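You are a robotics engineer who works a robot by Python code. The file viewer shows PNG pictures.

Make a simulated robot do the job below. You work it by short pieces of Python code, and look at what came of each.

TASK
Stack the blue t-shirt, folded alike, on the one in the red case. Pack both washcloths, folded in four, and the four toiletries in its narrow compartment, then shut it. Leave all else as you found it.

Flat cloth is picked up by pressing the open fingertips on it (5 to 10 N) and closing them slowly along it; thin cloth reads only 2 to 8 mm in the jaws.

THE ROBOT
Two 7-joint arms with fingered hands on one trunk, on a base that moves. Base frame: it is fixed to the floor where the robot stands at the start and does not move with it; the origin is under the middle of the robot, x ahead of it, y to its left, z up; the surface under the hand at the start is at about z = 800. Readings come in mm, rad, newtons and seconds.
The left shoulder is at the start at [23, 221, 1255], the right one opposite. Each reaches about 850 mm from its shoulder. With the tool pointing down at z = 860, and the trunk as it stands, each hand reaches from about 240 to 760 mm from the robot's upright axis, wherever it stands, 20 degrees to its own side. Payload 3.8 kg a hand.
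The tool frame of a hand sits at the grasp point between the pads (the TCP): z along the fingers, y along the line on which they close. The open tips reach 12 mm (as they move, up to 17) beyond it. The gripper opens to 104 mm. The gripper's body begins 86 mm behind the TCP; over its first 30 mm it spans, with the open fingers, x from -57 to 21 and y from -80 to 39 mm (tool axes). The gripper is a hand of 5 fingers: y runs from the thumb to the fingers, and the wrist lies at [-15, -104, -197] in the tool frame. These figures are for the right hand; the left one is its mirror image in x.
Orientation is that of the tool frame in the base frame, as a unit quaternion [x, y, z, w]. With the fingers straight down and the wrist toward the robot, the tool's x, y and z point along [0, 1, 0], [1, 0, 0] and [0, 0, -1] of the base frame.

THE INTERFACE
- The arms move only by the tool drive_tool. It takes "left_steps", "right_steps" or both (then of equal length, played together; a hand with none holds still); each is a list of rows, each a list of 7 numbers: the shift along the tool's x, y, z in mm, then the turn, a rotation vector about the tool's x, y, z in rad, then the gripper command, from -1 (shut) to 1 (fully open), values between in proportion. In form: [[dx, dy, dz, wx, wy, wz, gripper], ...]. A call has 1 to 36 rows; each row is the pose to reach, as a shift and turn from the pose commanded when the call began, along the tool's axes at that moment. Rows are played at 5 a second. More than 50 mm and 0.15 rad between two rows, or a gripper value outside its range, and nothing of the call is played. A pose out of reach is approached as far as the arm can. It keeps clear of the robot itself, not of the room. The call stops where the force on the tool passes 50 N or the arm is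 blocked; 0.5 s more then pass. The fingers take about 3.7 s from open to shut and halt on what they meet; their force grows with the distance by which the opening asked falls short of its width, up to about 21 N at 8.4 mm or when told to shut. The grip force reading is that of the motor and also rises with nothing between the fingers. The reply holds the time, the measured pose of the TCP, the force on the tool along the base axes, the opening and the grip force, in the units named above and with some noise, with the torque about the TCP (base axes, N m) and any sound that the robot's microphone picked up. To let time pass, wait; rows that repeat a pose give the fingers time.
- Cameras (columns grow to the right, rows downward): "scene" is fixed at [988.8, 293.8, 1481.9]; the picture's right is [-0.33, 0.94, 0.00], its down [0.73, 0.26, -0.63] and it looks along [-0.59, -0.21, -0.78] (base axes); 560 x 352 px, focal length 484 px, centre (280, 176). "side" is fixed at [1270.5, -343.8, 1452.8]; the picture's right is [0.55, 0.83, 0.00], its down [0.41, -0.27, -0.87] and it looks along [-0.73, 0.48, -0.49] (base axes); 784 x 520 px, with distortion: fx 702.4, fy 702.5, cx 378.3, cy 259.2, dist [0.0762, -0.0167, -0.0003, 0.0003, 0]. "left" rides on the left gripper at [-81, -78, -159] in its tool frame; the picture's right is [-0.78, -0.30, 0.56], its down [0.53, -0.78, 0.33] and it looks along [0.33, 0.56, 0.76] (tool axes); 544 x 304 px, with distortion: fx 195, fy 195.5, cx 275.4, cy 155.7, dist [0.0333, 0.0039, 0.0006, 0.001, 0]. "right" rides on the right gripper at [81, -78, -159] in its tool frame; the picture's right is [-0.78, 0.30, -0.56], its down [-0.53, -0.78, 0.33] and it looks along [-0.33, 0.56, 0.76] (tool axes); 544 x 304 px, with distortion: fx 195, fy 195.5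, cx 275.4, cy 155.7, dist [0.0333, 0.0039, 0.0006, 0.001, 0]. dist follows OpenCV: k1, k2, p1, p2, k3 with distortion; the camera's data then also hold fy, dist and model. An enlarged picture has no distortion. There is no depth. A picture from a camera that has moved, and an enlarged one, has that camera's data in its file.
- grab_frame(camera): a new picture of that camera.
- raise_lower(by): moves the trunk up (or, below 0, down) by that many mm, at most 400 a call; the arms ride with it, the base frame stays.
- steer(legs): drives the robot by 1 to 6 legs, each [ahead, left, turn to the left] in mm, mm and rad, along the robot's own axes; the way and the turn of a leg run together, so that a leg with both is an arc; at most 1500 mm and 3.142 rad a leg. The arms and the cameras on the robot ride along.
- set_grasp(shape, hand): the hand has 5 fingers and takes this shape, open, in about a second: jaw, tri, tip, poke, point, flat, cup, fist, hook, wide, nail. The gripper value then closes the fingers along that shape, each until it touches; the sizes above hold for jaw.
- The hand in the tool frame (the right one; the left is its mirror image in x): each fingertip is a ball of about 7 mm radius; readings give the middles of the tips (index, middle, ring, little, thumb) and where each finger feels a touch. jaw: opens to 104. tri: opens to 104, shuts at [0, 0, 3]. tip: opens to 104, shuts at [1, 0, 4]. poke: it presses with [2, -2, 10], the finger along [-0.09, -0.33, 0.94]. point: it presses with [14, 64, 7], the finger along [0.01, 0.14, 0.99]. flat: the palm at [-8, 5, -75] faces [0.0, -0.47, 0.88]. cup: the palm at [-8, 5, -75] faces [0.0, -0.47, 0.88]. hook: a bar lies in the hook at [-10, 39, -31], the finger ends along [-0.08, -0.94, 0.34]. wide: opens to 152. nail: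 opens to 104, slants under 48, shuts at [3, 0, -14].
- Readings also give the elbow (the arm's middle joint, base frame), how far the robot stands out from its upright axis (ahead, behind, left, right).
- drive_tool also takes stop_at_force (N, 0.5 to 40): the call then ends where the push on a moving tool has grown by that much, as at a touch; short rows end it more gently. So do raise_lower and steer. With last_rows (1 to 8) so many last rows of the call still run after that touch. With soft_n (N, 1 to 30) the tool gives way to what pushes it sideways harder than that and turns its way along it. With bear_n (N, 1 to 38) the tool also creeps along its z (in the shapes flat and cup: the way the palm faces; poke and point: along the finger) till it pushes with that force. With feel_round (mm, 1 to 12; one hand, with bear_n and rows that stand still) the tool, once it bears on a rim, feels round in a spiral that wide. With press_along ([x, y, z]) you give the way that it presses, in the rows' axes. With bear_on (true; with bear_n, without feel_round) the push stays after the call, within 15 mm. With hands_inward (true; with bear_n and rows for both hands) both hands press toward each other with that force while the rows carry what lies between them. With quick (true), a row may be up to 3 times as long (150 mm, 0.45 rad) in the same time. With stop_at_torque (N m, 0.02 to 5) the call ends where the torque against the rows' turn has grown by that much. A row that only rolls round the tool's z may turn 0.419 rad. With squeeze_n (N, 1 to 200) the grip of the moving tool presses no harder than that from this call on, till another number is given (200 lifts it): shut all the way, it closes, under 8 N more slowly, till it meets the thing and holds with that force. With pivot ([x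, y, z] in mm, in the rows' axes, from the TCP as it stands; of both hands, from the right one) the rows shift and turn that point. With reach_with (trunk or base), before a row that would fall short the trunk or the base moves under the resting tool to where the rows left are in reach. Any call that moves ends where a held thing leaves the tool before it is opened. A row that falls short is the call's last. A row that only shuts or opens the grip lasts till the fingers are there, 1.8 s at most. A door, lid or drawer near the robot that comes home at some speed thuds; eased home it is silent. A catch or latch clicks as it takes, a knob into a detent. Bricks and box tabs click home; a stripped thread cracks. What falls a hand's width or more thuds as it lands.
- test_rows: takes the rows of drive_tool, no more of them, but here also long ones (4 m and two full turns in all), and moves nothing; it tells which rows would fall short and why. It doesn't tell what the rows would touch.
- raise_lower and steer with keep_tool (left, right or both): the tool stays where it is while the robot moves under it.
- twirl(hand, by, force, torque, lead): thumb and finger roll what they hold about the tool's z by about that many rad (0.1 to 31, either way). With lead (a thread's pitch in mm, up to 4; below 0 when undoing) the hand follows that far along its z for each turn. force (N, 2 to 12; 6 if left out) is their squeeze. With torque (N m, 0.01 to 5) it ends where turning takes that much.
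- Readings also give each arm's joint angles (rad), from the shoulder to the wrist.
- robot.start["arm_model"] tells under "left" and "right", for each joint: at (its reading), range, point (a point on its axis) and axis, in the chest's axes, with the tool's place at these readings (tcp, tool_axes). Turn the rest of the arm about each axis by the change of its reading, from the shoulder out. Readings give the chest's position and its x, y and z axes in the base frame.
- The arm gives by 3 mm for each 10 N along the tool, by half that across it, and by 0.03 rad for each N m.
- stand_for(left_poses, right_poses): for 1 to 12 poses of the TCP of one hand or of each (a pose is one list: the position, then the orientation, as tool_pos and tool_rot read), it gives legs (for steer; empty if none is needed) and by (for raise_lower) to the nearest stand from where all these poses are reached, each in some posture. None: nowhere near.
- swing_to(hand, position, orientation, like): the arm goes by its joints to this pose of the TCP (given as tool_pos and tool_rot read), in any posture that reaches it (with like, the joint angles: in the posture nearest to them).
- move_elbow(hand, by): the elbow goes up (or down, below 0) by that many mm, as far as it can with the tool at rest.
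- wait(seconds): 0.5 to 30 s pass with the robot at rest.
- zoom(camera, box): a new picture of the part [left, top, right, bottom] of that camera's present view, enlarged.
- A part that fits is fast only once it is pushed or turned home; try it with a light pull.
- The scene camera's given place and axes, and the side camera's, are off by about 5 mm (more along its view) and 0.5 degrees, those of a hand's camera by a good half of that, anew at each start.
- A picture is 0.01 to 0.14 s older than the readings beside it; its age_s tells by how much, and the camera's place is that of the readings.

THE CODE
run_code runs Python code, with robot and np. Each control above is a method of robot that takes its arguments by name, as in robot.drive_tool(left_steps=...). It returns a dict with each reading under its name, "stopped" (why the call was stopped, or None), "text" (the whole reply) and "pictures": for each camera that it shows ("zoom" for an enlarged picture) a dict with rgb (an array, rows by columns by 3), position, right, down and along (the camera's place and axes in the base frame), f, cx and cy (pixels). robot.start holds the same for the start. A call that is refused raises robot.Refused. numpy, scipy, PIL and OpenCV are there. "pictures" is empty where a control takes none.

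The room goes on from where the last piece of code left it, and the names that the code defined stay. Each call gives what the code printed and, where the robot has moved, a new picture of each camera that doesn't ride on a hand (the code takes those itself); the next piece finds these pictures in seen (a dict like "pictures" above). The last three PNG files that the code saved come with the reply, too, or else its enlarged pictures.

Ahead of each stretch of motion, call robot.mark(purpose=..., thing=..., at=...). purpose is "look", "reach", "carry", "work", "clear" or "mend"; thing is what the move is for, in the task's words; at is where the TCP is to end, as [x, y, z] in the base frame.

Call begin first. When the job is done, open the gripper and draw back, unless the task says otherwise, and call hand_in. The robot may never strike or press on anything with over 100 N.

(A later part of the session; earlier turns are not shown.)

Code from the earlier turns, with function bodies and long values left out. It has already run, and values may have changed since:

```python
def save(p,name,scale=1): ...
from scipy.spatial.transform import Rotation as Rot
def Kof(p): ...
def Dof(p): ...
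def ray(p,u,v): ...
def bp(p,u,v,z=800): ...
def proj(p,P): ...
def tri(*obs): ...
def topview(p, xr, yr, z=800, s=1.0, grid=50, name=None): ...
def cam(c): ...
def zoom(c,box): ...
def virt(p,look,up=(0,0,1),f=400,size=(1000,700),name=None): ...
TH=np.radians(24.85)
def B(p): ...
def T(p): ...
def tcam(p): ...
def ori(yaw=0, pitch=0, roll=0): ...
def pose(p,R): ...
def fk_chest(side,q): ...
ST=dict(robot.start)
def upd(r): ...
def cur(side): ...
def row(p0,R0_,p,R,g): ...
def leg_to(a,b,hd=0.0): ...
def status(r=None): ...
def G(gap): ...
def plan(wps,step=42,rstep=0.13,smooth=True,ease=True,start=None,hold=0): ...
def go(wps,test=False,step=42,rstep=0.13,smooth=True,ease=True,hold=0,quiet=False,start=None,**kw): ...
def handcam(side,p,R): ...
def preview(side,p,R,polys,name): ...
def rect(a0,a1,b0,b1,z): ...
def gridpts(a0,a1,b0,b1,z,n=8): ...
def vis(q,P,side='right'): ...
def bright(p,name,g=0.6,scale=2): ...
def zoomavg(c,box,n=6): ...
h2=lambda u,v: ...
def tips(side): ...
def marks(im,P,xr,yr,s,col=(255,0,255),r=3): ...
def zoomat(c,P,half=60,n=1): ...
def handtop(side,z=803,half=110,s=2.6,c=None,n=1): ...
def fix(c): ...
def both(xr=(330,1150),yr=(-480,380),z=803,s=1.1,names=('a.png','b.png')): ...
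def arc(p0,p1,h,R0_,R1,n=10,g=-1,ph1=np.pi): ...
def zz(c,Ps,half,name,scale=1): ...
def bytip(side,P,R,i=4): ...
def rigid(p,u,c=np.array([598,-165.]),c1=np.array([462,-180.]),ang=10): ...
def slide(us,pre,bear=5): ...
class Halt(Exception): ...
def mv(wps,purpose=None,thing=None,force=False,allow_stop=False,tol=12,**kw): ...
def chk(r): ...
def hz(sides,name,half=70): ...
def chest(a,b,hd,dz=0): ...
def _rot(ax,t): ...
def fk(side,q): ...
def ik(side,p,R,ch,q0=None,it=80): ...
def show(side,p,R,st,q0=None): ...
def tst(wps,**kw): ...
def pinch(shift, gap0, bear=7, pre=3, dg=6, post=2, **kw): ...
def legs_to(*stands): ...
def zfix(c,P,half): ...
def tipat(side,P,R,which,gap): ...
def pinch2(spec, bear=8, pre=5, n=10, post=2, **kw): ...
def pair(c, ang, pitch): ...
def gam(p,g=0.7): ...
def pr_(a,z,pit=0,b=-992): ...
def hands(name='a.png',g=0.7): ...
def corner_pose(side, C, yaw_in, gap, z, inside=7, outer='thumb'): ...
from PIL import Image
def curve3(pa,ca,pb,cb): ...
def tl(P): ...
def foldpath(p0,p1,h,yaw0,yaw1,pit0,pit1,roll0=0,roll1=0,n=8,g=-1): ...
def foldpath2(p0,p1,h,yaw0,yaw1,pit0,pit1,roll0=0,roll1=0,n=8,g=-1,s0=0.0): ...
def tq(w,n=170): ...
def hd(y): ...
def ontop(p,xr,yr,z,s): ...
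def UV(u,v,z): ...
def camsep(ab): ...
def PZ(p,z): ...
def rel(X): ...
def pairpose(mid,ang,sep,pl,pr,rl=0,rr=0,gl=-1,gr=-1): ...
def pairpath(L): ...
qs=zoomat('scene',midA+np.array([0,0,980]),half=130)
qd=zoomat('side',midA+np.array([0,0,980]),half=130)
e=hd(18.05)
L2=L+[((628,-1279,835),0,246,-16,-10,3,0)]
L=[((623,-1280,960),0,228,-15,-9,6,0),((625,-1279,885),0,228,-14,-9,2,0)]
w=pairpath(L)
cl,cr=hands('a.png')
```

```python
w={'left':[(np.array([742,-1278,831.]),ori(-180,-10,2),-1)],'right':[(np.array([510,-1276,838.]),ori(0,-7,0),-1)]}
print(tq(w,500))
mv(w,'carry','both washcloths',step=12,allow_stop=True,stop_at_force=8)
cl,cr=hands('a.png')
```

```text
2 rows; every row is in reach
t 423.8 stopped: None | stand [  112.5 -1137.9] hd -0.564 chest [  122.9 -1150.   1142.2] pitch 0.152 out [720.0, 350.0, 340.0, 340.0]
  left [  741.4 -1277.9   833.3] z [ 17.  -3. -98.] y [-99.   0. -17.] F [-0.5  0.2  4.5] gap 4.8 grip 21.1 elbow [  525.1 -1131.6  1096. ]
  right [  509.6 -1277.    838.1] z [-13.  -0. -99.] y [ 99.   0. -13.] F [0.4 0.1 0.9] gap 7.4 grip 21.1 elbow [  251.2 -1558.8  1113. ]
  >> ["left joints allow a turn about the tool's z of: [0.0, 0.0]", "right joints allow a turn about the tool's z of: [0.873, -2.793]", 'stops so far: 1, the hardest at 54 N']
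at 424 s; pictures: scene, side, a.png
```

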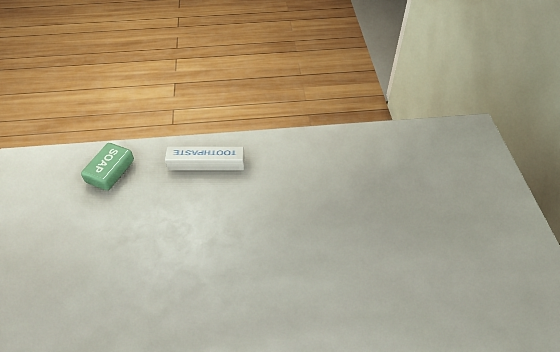

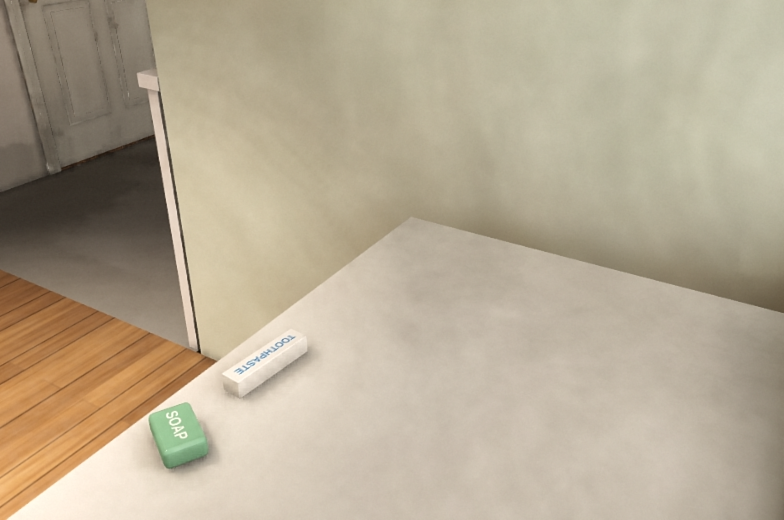

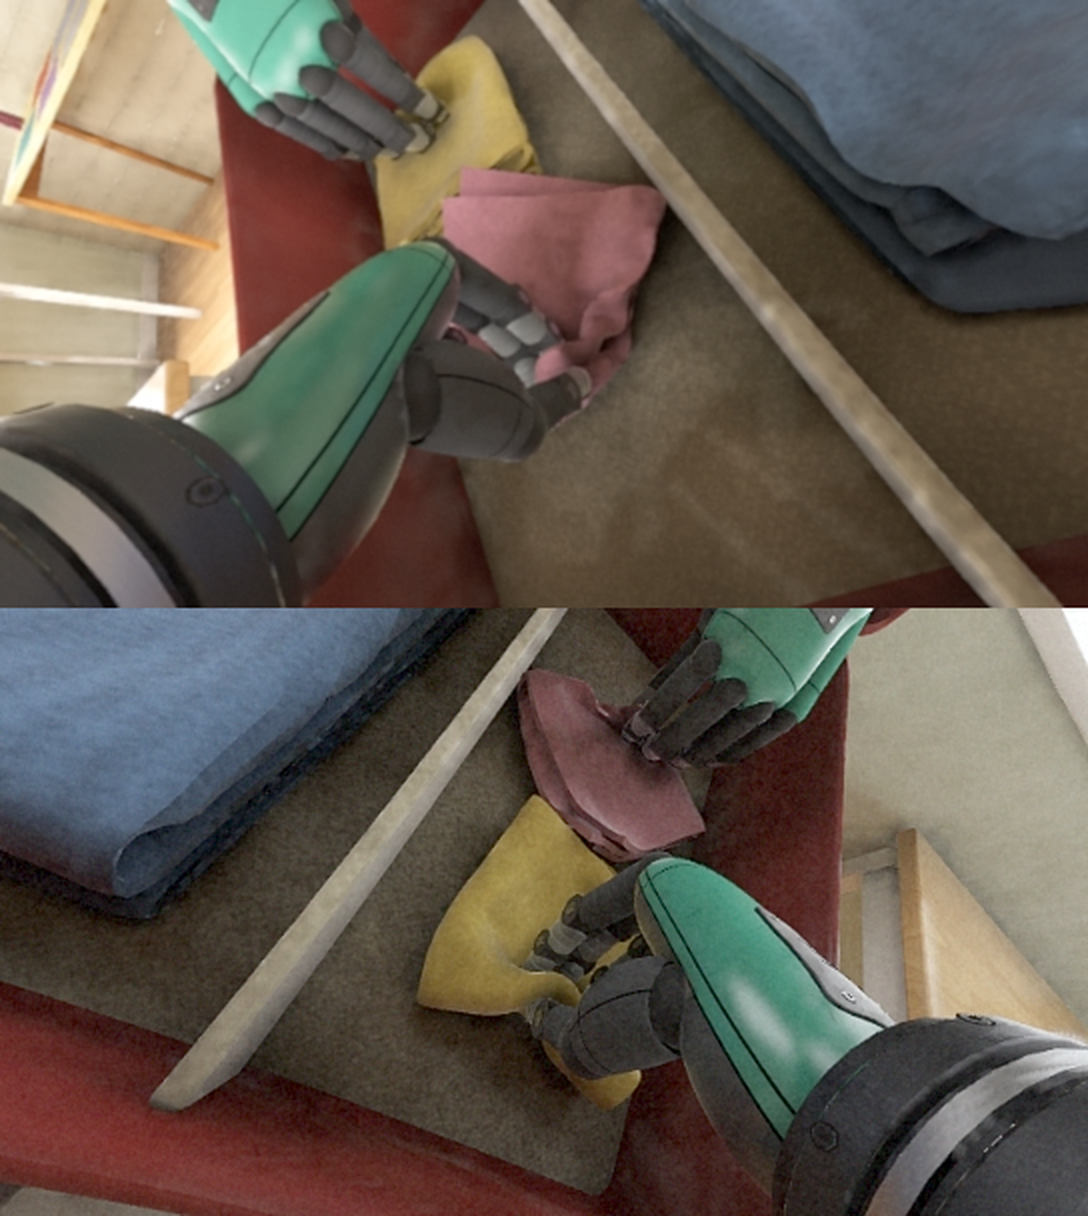

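```python
pl0,Rl0=cur('left'); pr0,Rr0=cur('right')
robot.mark(purpose='clear',thing='both washcloths',at=[float(x) for x in B(PZ(pl0,960))])
go({'left':[(pl0+np.array([3,0,7]),Rl0,G(20)),(pl0+np.array([5,0,10]),Rl0,G(30)),(pl0+np.array([5,0,12]),Rl0,G(38))],
    'right':[(pr0+np.array([0,0,3]),Rr0,G(20)),(pr0+np.array([-1,0,6]),Rr0,G(30)),(pr0+np.array([-1,0,8]),Rr0,G(38))]},step=3,ease=False,hold=2,quiet=True)
status()
w={'left':[(pl0+np.array([3,0,50]),ori(-180,-12,3),G(40)),(np.array([730,-1265,965.]),ori(-172,-16,8),G(40))],
   'right':[(pr0+np.array([0,0,50]),ori(0,-8,0),G(40)),(np.array([505,-1270,965.]),ori(0,-8,0),G(40))]}
mv(w,'clear','both washcloths',step=30)
cl,cr=hands('a.png')
topview(cl,(400,880),(-1400,-1150),z=825,s=2.2,name='b.png'); topview(cr,(400,880),(-1400,-1150),z=825,s=2.2,name='c.png')
```

```text
t 425.0 stopped: None | stand [  112.5 -1137.9] hd -0.564 chest [  123.6 -1149.8  1142.8] pitch 0.152 out [720.0, 350.0, 340.0, 340.0]
  left [  743.9 -1277.    839.1] z [ 18.  -3. -98.] y [-98.   0. -18.] F [ 0.3 -0.3  0.2] gap 27.0 grip 0.1 elbow [  520.1 -1140.1  1103. ]
  right [  509.4 -1276.9   843.2] z [-13.  -0. -99.] y [ 99.   0. -13.] F [-0.1  0.   0.1] gap 26.6 grip 0.1 elbow [  250.7 -1559.9  1116. ]
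Traceback (most recent call last):
  File "code191", line 8, in <module>
    mv(w,'clear','both washcloths',step=30)
    ~~^^^^^^^^^^^^^^^^^^^^^^^^^^^^^^^^^^^^^
  File "code26", line 8, in mv
    raise Halt('NOT MOVED: '+'\n'.join(l for l in r['text'].split('\n') if 'fingertips' not in l))
Halt: NOT MOVED: left hand would fall short: row 2, 3, 4, 5, 6 (row 2: joint 4 at its end (1 is at the shoulder); short by 26.0 mm and 0.017 rad; another posture of the arm reaches the last pose; with reach_with the robot looks for a place from which the rows are in reach)
at 425 s; pictures: scene, side
```

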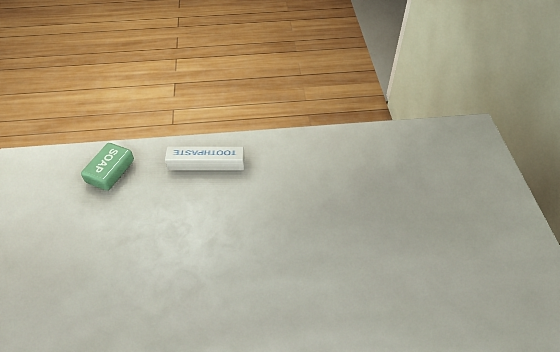

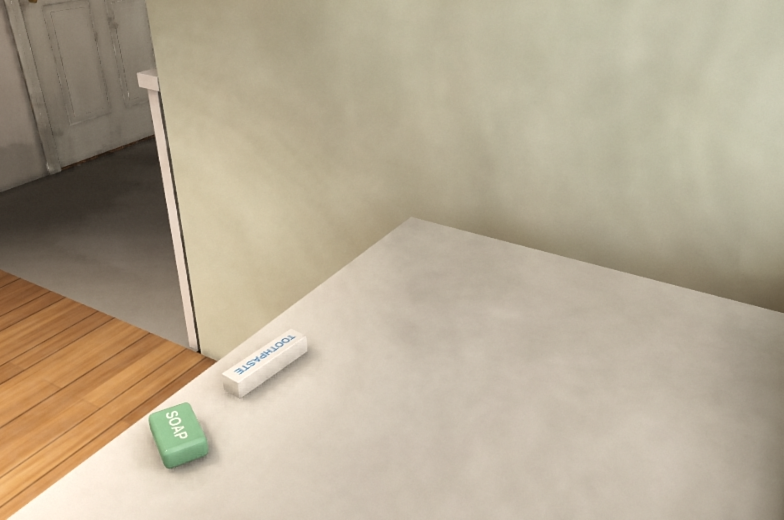

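```python
print(np.round(np.degrees(ST['left_joint angles'])))
pl0,Rl0=cur('left'); pr0,Rr0=cur('right')
for a_ in [((0,0,12),-18,6),((0,0,20),-22,8),((0,2,8),-16,8),((0,0,5),-14,5)]:
    w={'left':[(pl0+np.array(a_[0]),ori(-180,a_[1],a_[2]),G(38)),(pl0+np.array([-3,4,55]),ori(-178,-24,10),G(40)),(np.array([730,-1262,965.]),ori(-170,-22,12),G(40))]}
    print(a_,tq(w,260))
hands('a.png')
```

```text
[  90.    5.  -69.    5.   84. -105. -149.]
((0, 0, 12), -18, 6) 6 rows; left hand would fall short: row 2, 3, 4, 5, 6 (row 2: joint 4 at its end (1 is at the shoulder); short by 12.0 mm and 0.14 rad; another posture of the arm reaches the last pose; with reach_with the robot looks for a place from which the rows are in rea
((0, 0, 20), -22, 8) 6 rows; left hand would fall short: row 1, 2, 3, 4, 5, 6 (row 1: joint 4 at its end (1 is at the shoulder); short by 1.0 mm and 0.052 rad; another posture of the arm reaches the last pose; with reach_with the robot looks for a place from which the rows are in
((0, 2, 8), -16, 8) 6 rows; left hand would fall short: row 2, 3, 4, 5, 6 (row 2: joint 4 at its end (1 is at the shoulder); short by 10.0 mm and 0.14 rad; another posture of the arm reaches the last pose; with reach_with the robot looks for a place from which the rows are in rea
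((0, 0, 5), -14, 5) 5 rows; left hand would fall short: row 1, 2, 3, 4, 5 (row 1: joint 4 at its end (1 is at the shoulder); short by 3.0 mm and 0.052 rad; another posture of the arm reaches the last pose; with reach_with the robot looks for a place from which the rows are in rea
at 425 s; pictures: scene, side, a.png
```

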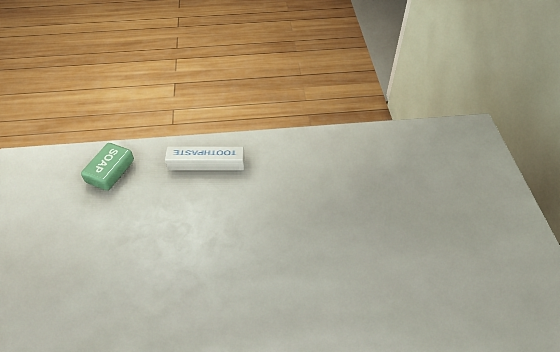

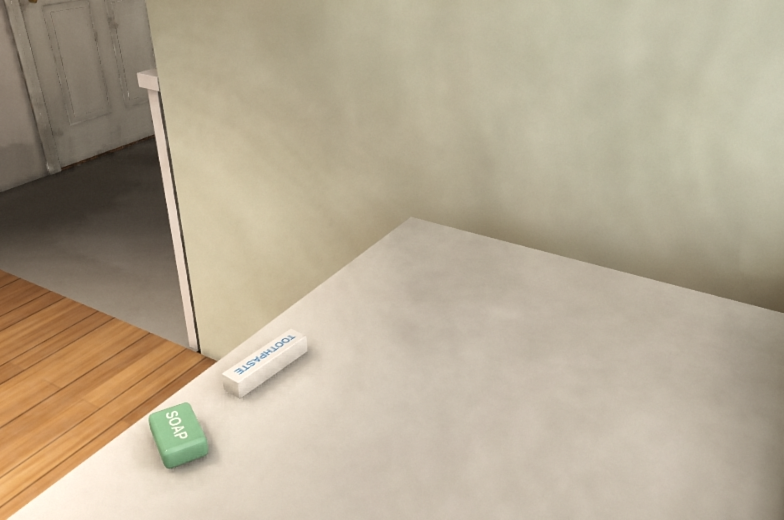

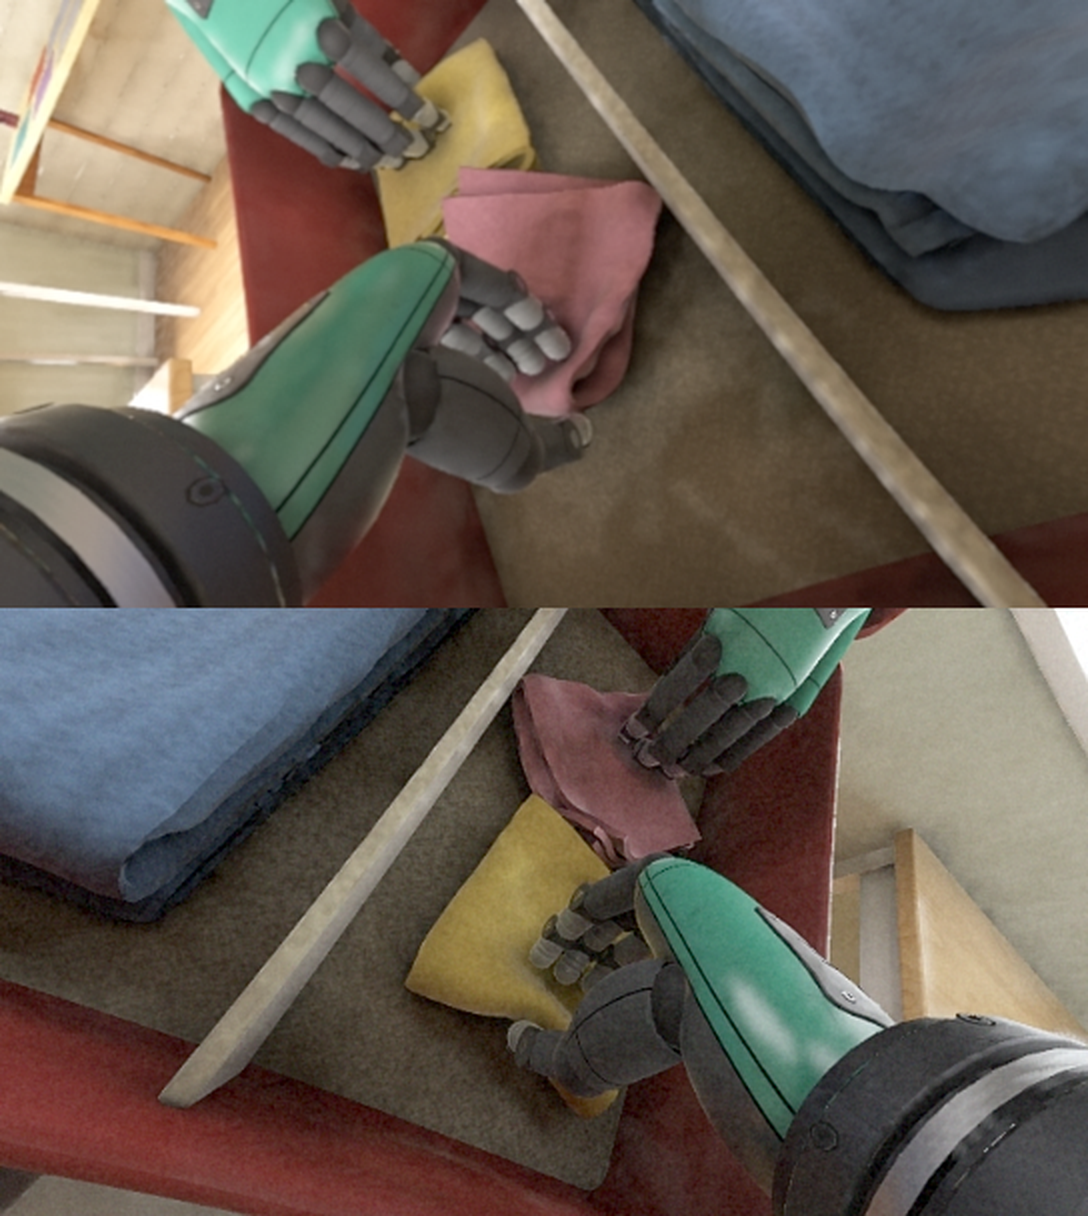

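```python
robot.mark(purpose='clear',thing='both washcloths',at=[float(x) for x in B(PZ(pl0,955))])
r=upd(robot.raise_lower(by=112)); status(); print(np.round(np.degrees(ST['left_joint angles'])))
cl,cr=hands('a.png')
topview(cl,(400,880),(-1400,-1150),z=825,s=2.2,name='b.png'); topview(cr,(400,880),(-1400,-1150),z=825,s=2.2,name='c.png')
```

```text
t 426.9 stopped: None | stand [  112.4 -1137.9] hd -0.564 chest [   97.2 -1133.5  1256.6] pitch 0.046 out [690.0, 350.0, 340.0, 340.0]
  left [  741.2 -1274.5  1012.8] z [ 26.  -8. -96.] y [-97.  -1. -26.] F [-0.1 -0.2  0. ] gap 27.7 grip 0.1 elbow [  506.  -1106.2  1239.1]
  right [  509.4 -1276.5   954. ] z [-13.   0. -99.] y [ 99.   0. -13.] F [ 0.   0.1 -0.2] gap 26.8 grip 0.1 elbow [  198.4 -1520.1  1113.1]
[  85.    8.  -46.   13.   63. -108. -145.]
at 427 s; pictures: scene, side, a.png, b.png, c.png
```

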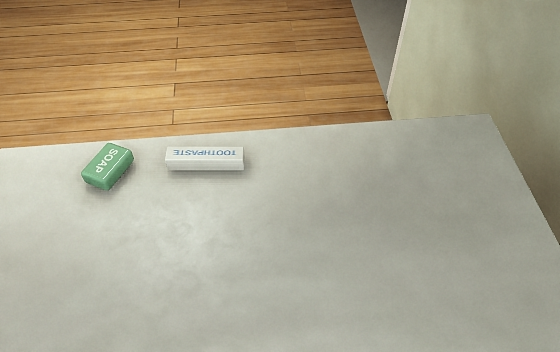

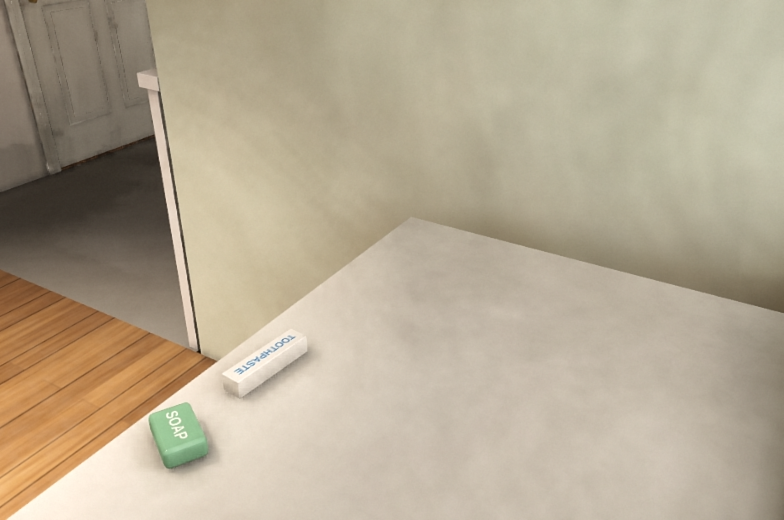

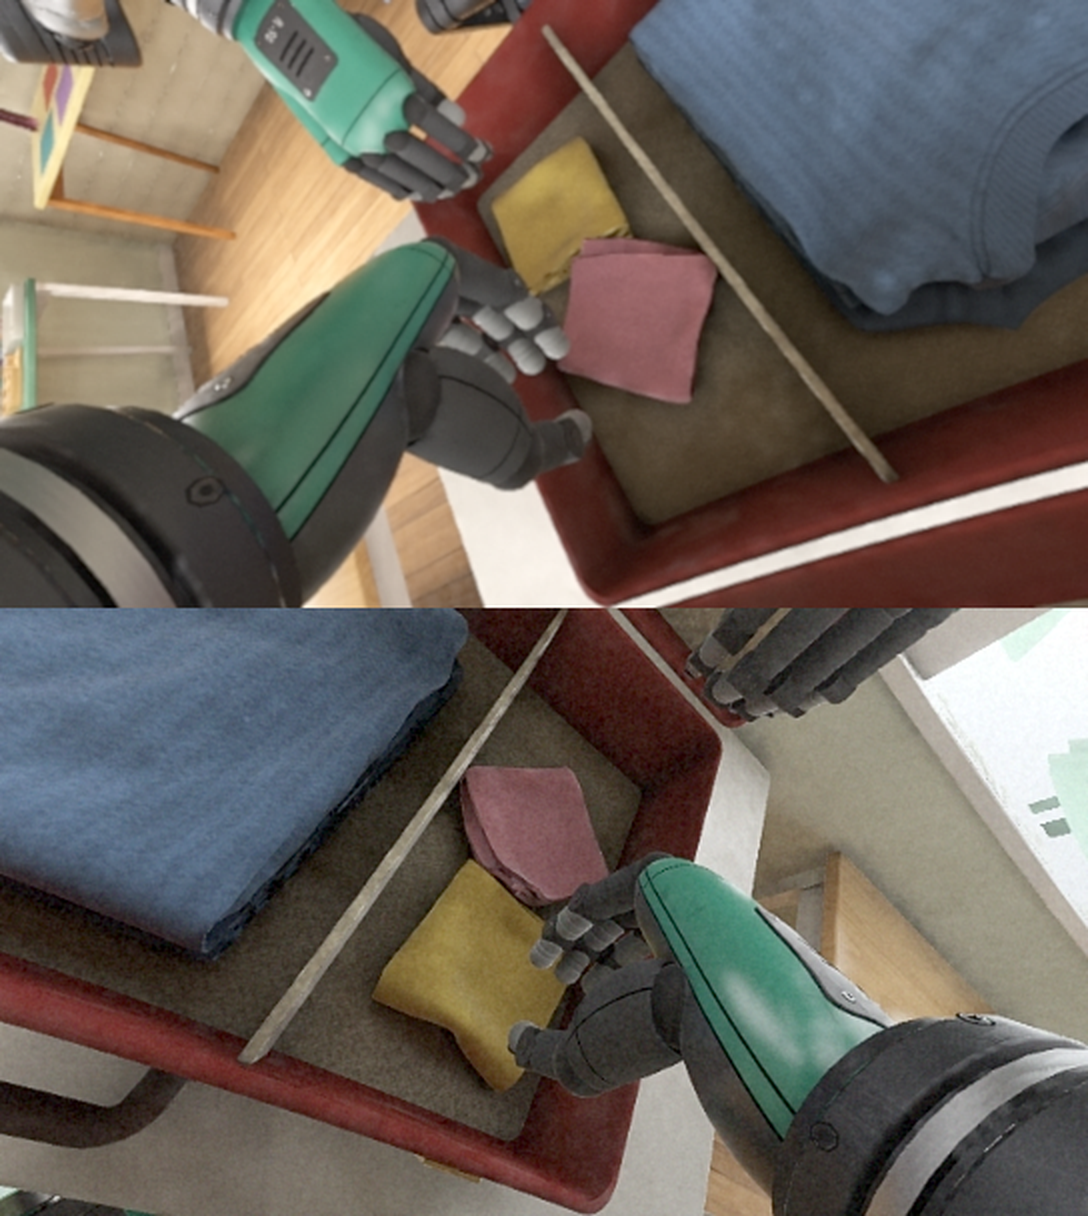

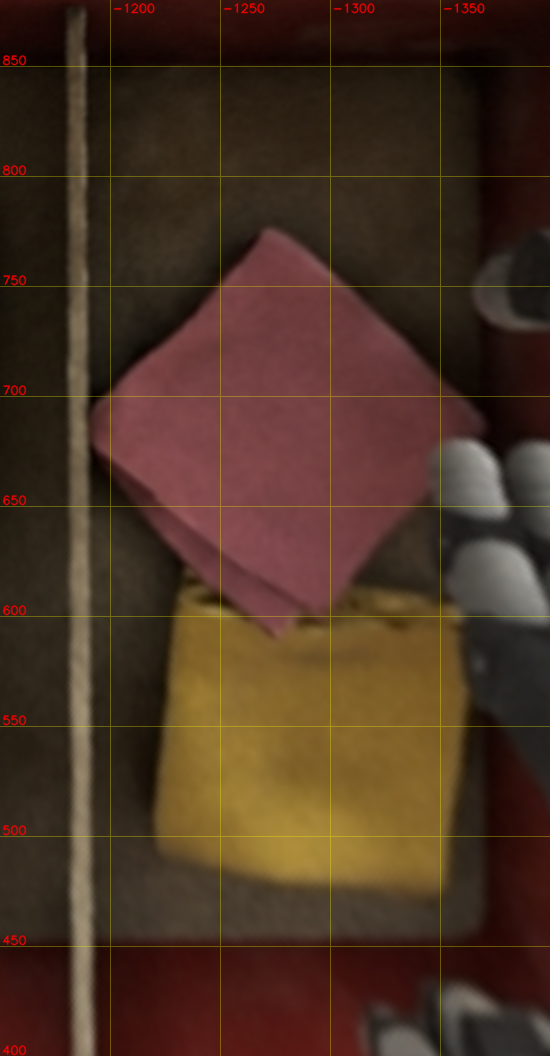

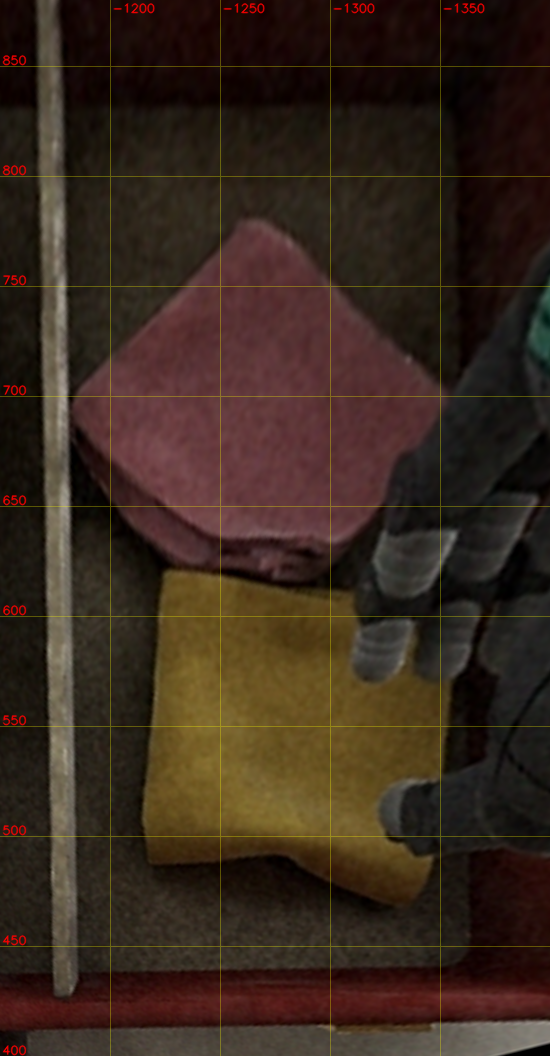

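```python
ql=zoomat('left',np.array([625,-1280,825]),half=75,n=3); qr=zoomat('right',np.array([625,-1280,825]),half=85,n=3)
bright(ql,'a.png',0.6,2); bright(qr,'b.png',0.55,2)
```

```text
at 427 s; pictures: a.png, b.png
```

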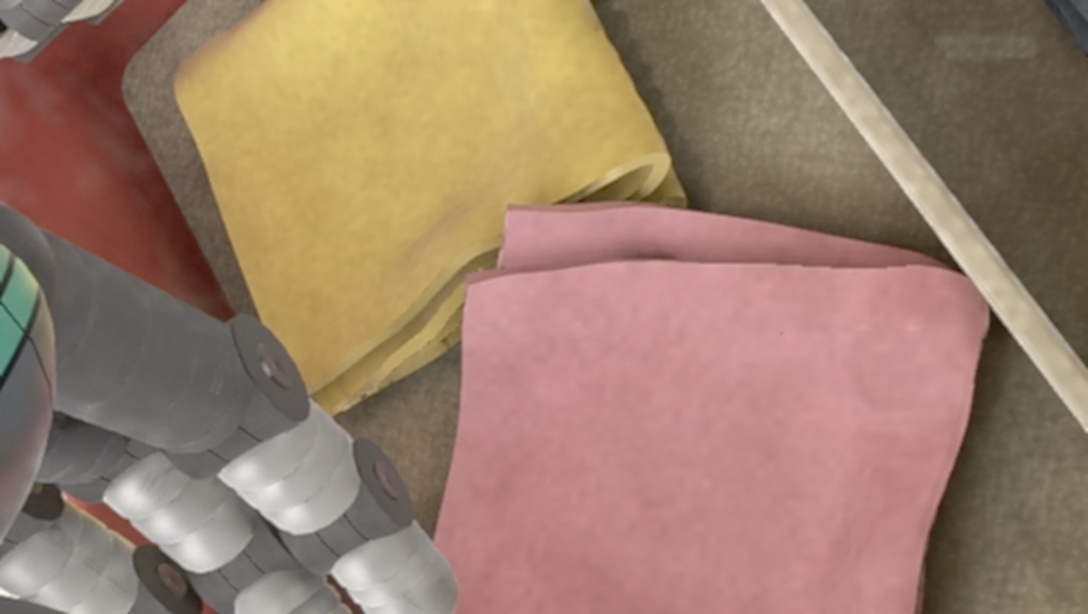

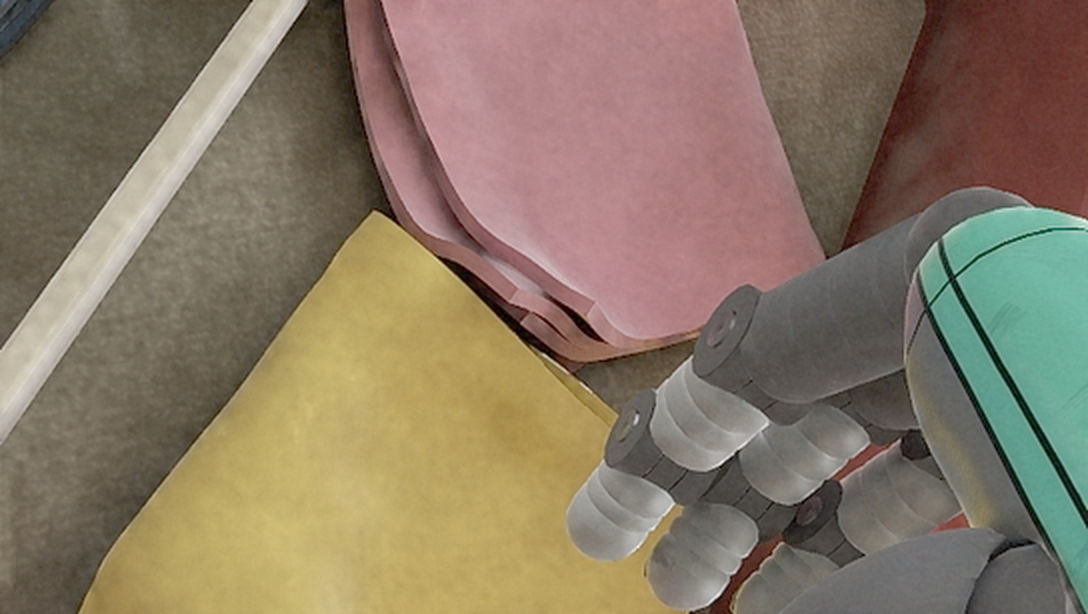

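```python
print('tip3',tri((ql,508/2,207/2),(qr,516/2,293/2)),'tip4',tri((ql,467/2,275/2),(qr,594/2,303/2)),'yellow corner',tri((ql,667/2,155/2),(qr,374/2,211/2)))
qL=np.array(ST['left_joint angles']); qR=np.array(ST['right_joint angles'])
for st in [(113,-1140,-32,0),(120,-1140,-20,0)]:
    print(st)
    show('left',(798,-1278,826),ori(0,10,0),st); show('left',(798,-1278,826),ori(-8,10,-10),st); show('left',(798,-1278,960),ori(0,10,0),st)
    show('right',(545,-1315,848),ori(90,0,0),st);show('right',(545,-1315,848),ori(0,0,0),st)
    show('left',(540,-1250,840),ori(-90,0,0),st); show('right',(700,-1275,848),ori(45,0,0),st)
for st in [(40,-316,0,0),(0,-316,0,0)]:
    print(st); show('left',(432,-232,818),ori(-3,0,0),st); show('right',(432,-400,818),ori(60,0,0),st)
for st in [(150,-620,0,0),(130,-620,10,0)]:
    print(st); show('left',(500,-685,812),ori(-75,0,0),st); show('right',(790,-715,818),ori(0,5,0),st)
```

```text
tip3 (array([  607.3, -1264.7,   855.3]), [2.4, 2.4]) tip4 (array([  616.4, -1283. ,   857.9]), [2.1, 2.1]) yellow corner (array([  614.4, -1227. ,   835.6]), [2.6, 2.6])
(113, -1140, -32, 0)
left err 0 q [ 34.  -4.   0.  61. -34. -54.  43.] elbow [  389. -1078.  1020.] wrist [  661. -1263.  1002.] d 564
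left err 0 q [ 29.  -0.   3.  68. -12. -47.  28.] elbow [  384. -1048.  1005.] wrist [  670. -1210.   997.] d 548
left err 0 q [ 38.  -3.  -2.  78. -27. -74.  33.] elbow [  406. -1082.  1033.] wrist [  661. -1263.  1136.] d 518
right err 0 q [ 51.  -3. -48.  50.  69. -86. -87.] elbow [  233. -1433.  1076.] wrist [  560. -1419.  1045.] d 586
right err 0 q [ 15.  -7. -33.  93.  -1. -70.   2.] elbow [  118. -1340.   979.] wrist [  441. -1330.  1045.] d 472
left err 0 q [  7.  28. -17. 108.  49. -71. -35.] elbow [ 360. -884.  994.] wrist [  555. -1146.  1037.] d 413
right err 26 q [ 71. -21. -90.  14. 109. -44. -57.] elbow [  294. -1357.  1157.] wrist [  606. -1357.  1050.] d 623
(120, -1140, -20, 0)
left err 0 q [ 44. -12.  -9.  41. -37. -49.  49.] elbow [  396. -1076.  1062.] wrist [  661. -1263.  1002.] d 601
left err 0 q [ 38.  -8.  -6.  52. -15. -41.  30.] elbow [  387. -1047.  1037.] wrist [  670. -1210.   997.] d 584
left err 0 q [ 45. -12. -11.  64. -28. -69.  36.] elbow [  400. -1075.  1065.] wrist [  661. -1263.  1136.] d 558
right err 0 q [ 41.  14. -42.  72.  70. -86. -77.] elbow [  235. -1474.  1043.] wrist [  560. -1419.  1045.] d 537
right err 0 q [  7.  -1. -25. 105.  -2. -72.   5.] elbow [  122. -1357.   966.] wrist [  441. -1330.  1045.] d 427
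left err 0 q [ 18.  19. -29.  99.  48. -74. -39.] elbow [ 342. -898.  991.] wrist [  555. -1146.  1037.] d 448
right err 0 q [ 53.  -9. -30.  38.  44. -60. -47.] elbow [  311. -1382.  1091.] wrist [  637. -1359.  1045.] d 605
(40, -316, 0, 0)
left err 0 q [-12.  -0. -20. 118. -15. -68.  16.] elbow [  20. -107.  965.] wrist [ 329. -211. 1015.] d 374
right err 0 q [  4.  24. -23. 110.  42. -69. -33.] elbow [ 100. -645.  983.] wrist [ 393. -498. 1015.] d 407
(0, -316, 0, 0)
left err 0 q [ -4.  -1. -19. 111. -13. -69.  15.] elbow [  19. -112.  961.] wrist [ 329. -212. 1015.] d 403
right err 0 q [ 11.  22. -24. 101.  44. -69. -35.] elbow [  95. -634.  986.] wrist [ 393. -498. 1015.] d 439
(150, -620, 0, 0)
left err 0 q [ 11.  10. -40. 102.  34. -71. -34.] elbow [ 241. -366.  970.] wrist [ 487. -580. 1009.] d 436
right err 0 q [ 33.  -5. -13.  62. -10. -52.  17.] elbow [ 349. -807. 1020.] wrist [ 669. -730. 1005.] d 563
(130, -620, 10, 0)
left err 0 q [ 19.   2. -46.  90.  37. -71. -40.] elbow [ 221. -389.  980.] wrist [ 488. -580. 1009.] d 480
right err 0 q [ 29.   1.  -5.  69.  -8. -54.  18.] elbow [ 349. -810. 1006.] wrist [ 669. -730. 1005.] d 546
at 427 s; pictures: none, as the robot has not moved
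```

```python
qs=zoomat('scene',np.array([432,-315,815]),half=95,n=2); bright(qs,'a.png',1,1.8)
qd=zoomat('side',np.array([432,-315,815]),half=100,n=2); bright(qd,'b.png',1,1.3)
def stand_now():
    x,y,h=ST['robot x, y, heading']; p=T((x,y,0)); return (p[0],p[1],np.degrees(h-TH))
def carryover(p,R,stF,st0=None):
    st0=stand_now() if st0 is None else st0
    Rz=Rot.from_euler('z',st0[2]-stF[2],degrees=True).as_matrix()
    return np.array([st0[0],st0[1],0])+Rz@(np.asarray(p,float)-np.array([stF[0],stF[1],0])), Rz@R
ST1=(10,-316,0)
pl1,Rl1=carryover((432,-232,965),ori(-3,0,0),ST1); pr1,Rr1=carryover((432,-400,965),ori(60,0,0),ST1); print(stand_now(),pl1,pr1)
pl0,_=cur('left'); pr0,_=cur('right')
w={'left':[(pl0+np.array([-25,15,0]),ori(-170,-18,8),G(40)),(np.array([640,-1230,1005.]),ori(-115,-5,5),G(50)),(np.array([570,-1250,985.]),ori(-70,0,0),G(60)),(pl1,Rl1,G(65))],
   'right':[(pr0+np.array([-10,-25,10]),ori(3,-7,0),G(40)),(np.array([460,-1380,965.]),ori(12,-4,0),G(55)),(np.array([435,-1415,965.]),ori(20,0,0),G(70)),(pr1,Rr1,G(82))]}
print(tq(w,700))
rows,ab=plan(w); print(camsep(ab))
```

```text
(np.float64(112.41339599959278), np.float64(-1137.8977802948027), np.float64(-32.2984513367007)) [  514.  -1292.4   965. ] [  424.2 -1434.4   965. ]
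21 rows; every row is in reach
[317, 300, 295, 292, 290, 288, 286, 283, 279, 273, 264, 255, 244, 232, 220, 206, 189, 170, 150, 131, 121]
at 427 s; pictures: scene, side, a.png, b.png
```

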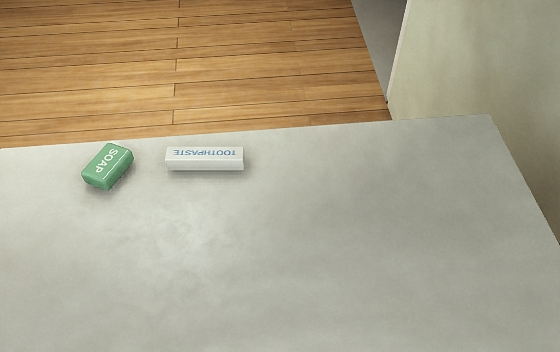

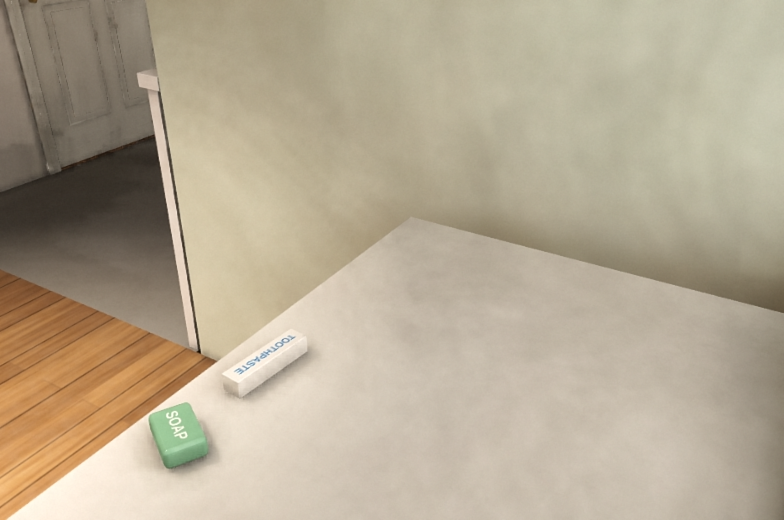

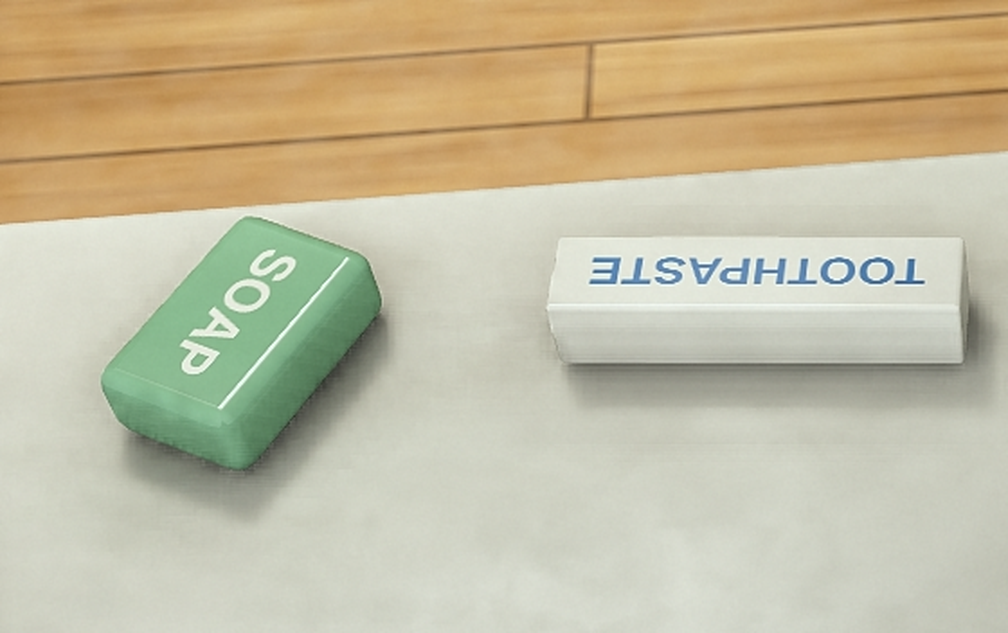

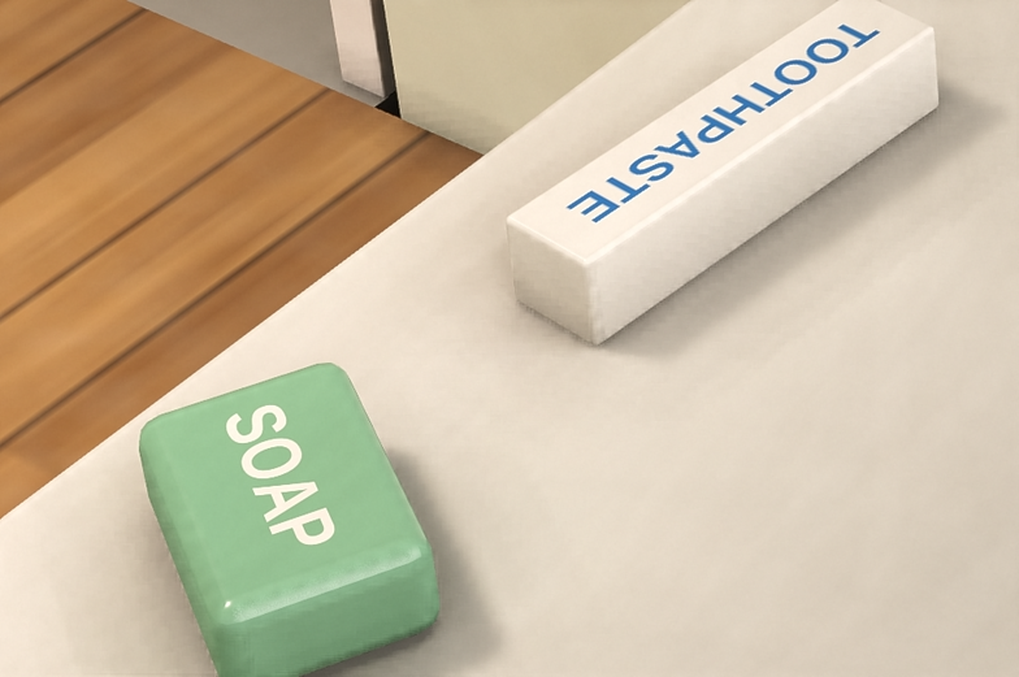

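```python
def t2(a_,b_): 
    X,er=tri((qs,a_[0]/1.8,a_[1]/1.8),(qd,b_[0]/1.3,b_[1]/1.3)); return np.round(X,1),er
print('tp far-right top',t2((548,306),(591,263)),'near-right top',t2((559,238),(508,218)),'far-left top',t2((958,308),(934,28)),'far-right bottom',t2((566,362),(598,344)),'far-left bot',t2((964,362),(938,105)))
print('soap O/A',t2((237,312),(280,478)),'far-left top',t2((232,422),(423,552)),'far-right top',t2((106,378),(228,606)),'near-right',t2((246,218),(146,426)),'near-left',t2((358,256),(334,368)),'bottom',t2((240,468),(434,622)))
mv(w,'reach','toothpaste and soap')
robot.mark(purpose='reach',thing='toothpaste and soap',at=[float(x) for x in B((432,-232,965))])
r=upd(robot.steer(legs=legs_to(ST1))); status()
cl,cr=hands('a.png')
```

```text
tp far-right top (array([ 446.6, -296.5,  835.5]), [0.8, 0.8]) near-right top (array([ 415.5, -294.4,  835.9]), [0.1, 0.1]) far-left top (array([ 460.4, -160.8,  835.5]), [0.6, 0.6]) far-right bottom (array([ 445.4, -295.9,  805.9]), [0.1, 0.1]) far-left bot (array([ 459.9, -160.5,  806.9]), [0.5, 0.5])
soap O/A (array([ 436.5, -400. ,  833.9]), [0.2, 0.2]) far-left top (array([ 480.8, -397.2,  829.5]), [0.3, 0.3]) far-right top (array([ 460.1, -439. ,  834.3]), [1.3, 1.3]) near-right (array([ 392. , -402.9,  832.4]), [0.2, 0.2]) near-left (array([ 416.4, -362.1,  833.7]), [0.9, 0.9]) bottom (array([ 483.9, -399.7,  809.7]), [0.0, 0.0])
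t 431.8 stopped: None | stand [  112.5 -1137.9] hd -0.564 chest [   97.1 -1133.   1257.4] pitch 0.045 out [500.0, 350.0, 470.0, 520.0]
  left [  514.1 -1293.1   965.7] z [  -0.   -0. -100.] y [ 82. -58.   0.] F [ 3.4 -1.3 -2.2] gap 64.0 grip 0.1 elbow [ 487.8 -900.4 1098.9]
  right [  424.  -1434.6   966.2] z [   1.   -0. -100.] y [89. 46.  0.] F [ 0.1 -0.3  0. ] gap 83.6 grip 0.1 elbow [   31.  -1615.5  1153.1]
  >> ["left joints allow a turn about the tool's z of: [4.014, -1.745]", "right joints allow a turn about the tool's z of: [2.618, -3.142]", 'stops so far: 1, the hardest at 54 N']
t 437.4 stopped: None | stand [  11.3 -315.7] hd -0.003 chest [  -9.  -318.8 1257.4] pitch 0.045 out [500.0, 370.0, 470.0, 520.0]
  left [ 429.4 -234.5  966. ] z [   0.   -0. -100.] y [100.  -5.   0.] F [ 3.9  0.3 -2.6] gap 64.0 grip 0.1 elbow [ 199.8   84.  1099. ]
  right [ 427.8 -401.9  966.4] z [   0.   -0. -100.] y [51. 86.  0.] F [0.1 0.2 0. ] gap 83.6 grip 0.1 elbow [ 189.6 -763.2 1152.9]
at 437 s; pictures: scene, side, a.png
```

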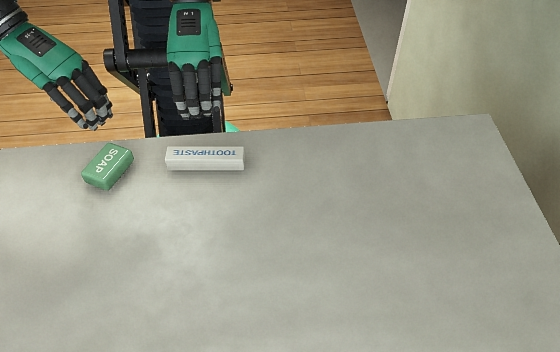

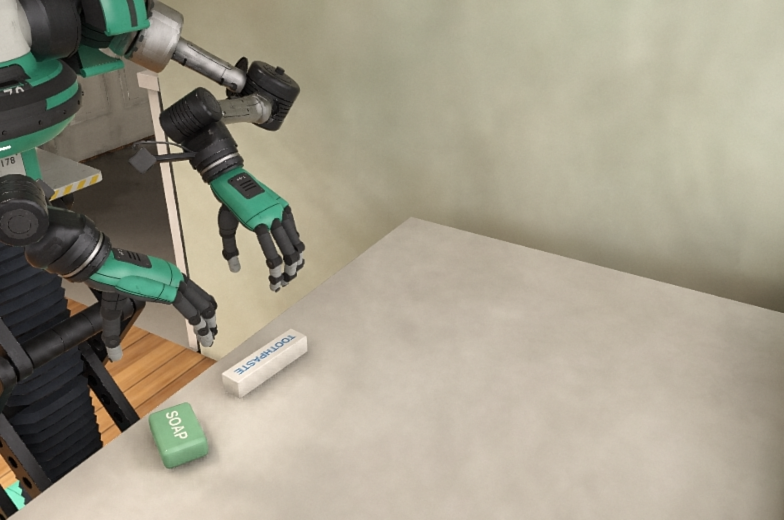

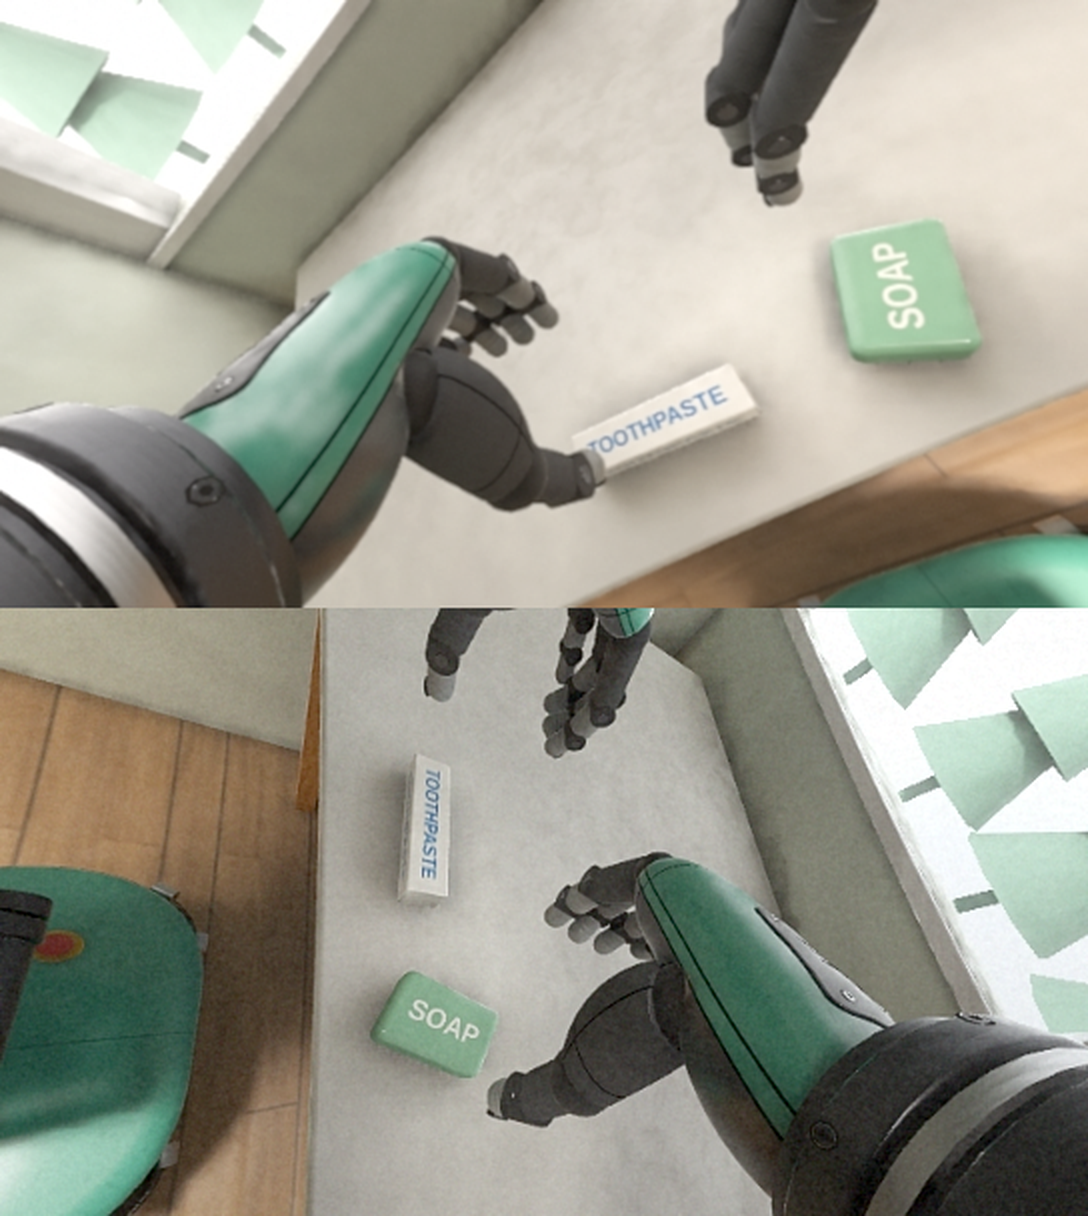

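```python
ql=zoomat('left',np.array([435,-229,828]),half=70); qr=zoomat('right',np.array([435,-400,828]),half=70)
a_=topview(ql,(375,495),(-320,-140),z=828,s=4,grid=20); b_=topview(qr,(375,495),(-490,-310),z=829,s=4,grid=20)
Image.fromarray(np.vstack([np.array(a_),np.array(b_)])).save('a.png')
print(tri((cl,727/2,366/2),(cr,448/2,(897-608)/2)),tri((cl,755/2,404/2),(cr,412/2,(892-608)/2)))
```

```text
(array([ 433.2, -299.8,  839.7]), [0.1, 0.1]) (array([ 403.4, -299.9,  842.5]), [0.1, 0.1])
at 437 s; pictures: a.png
```

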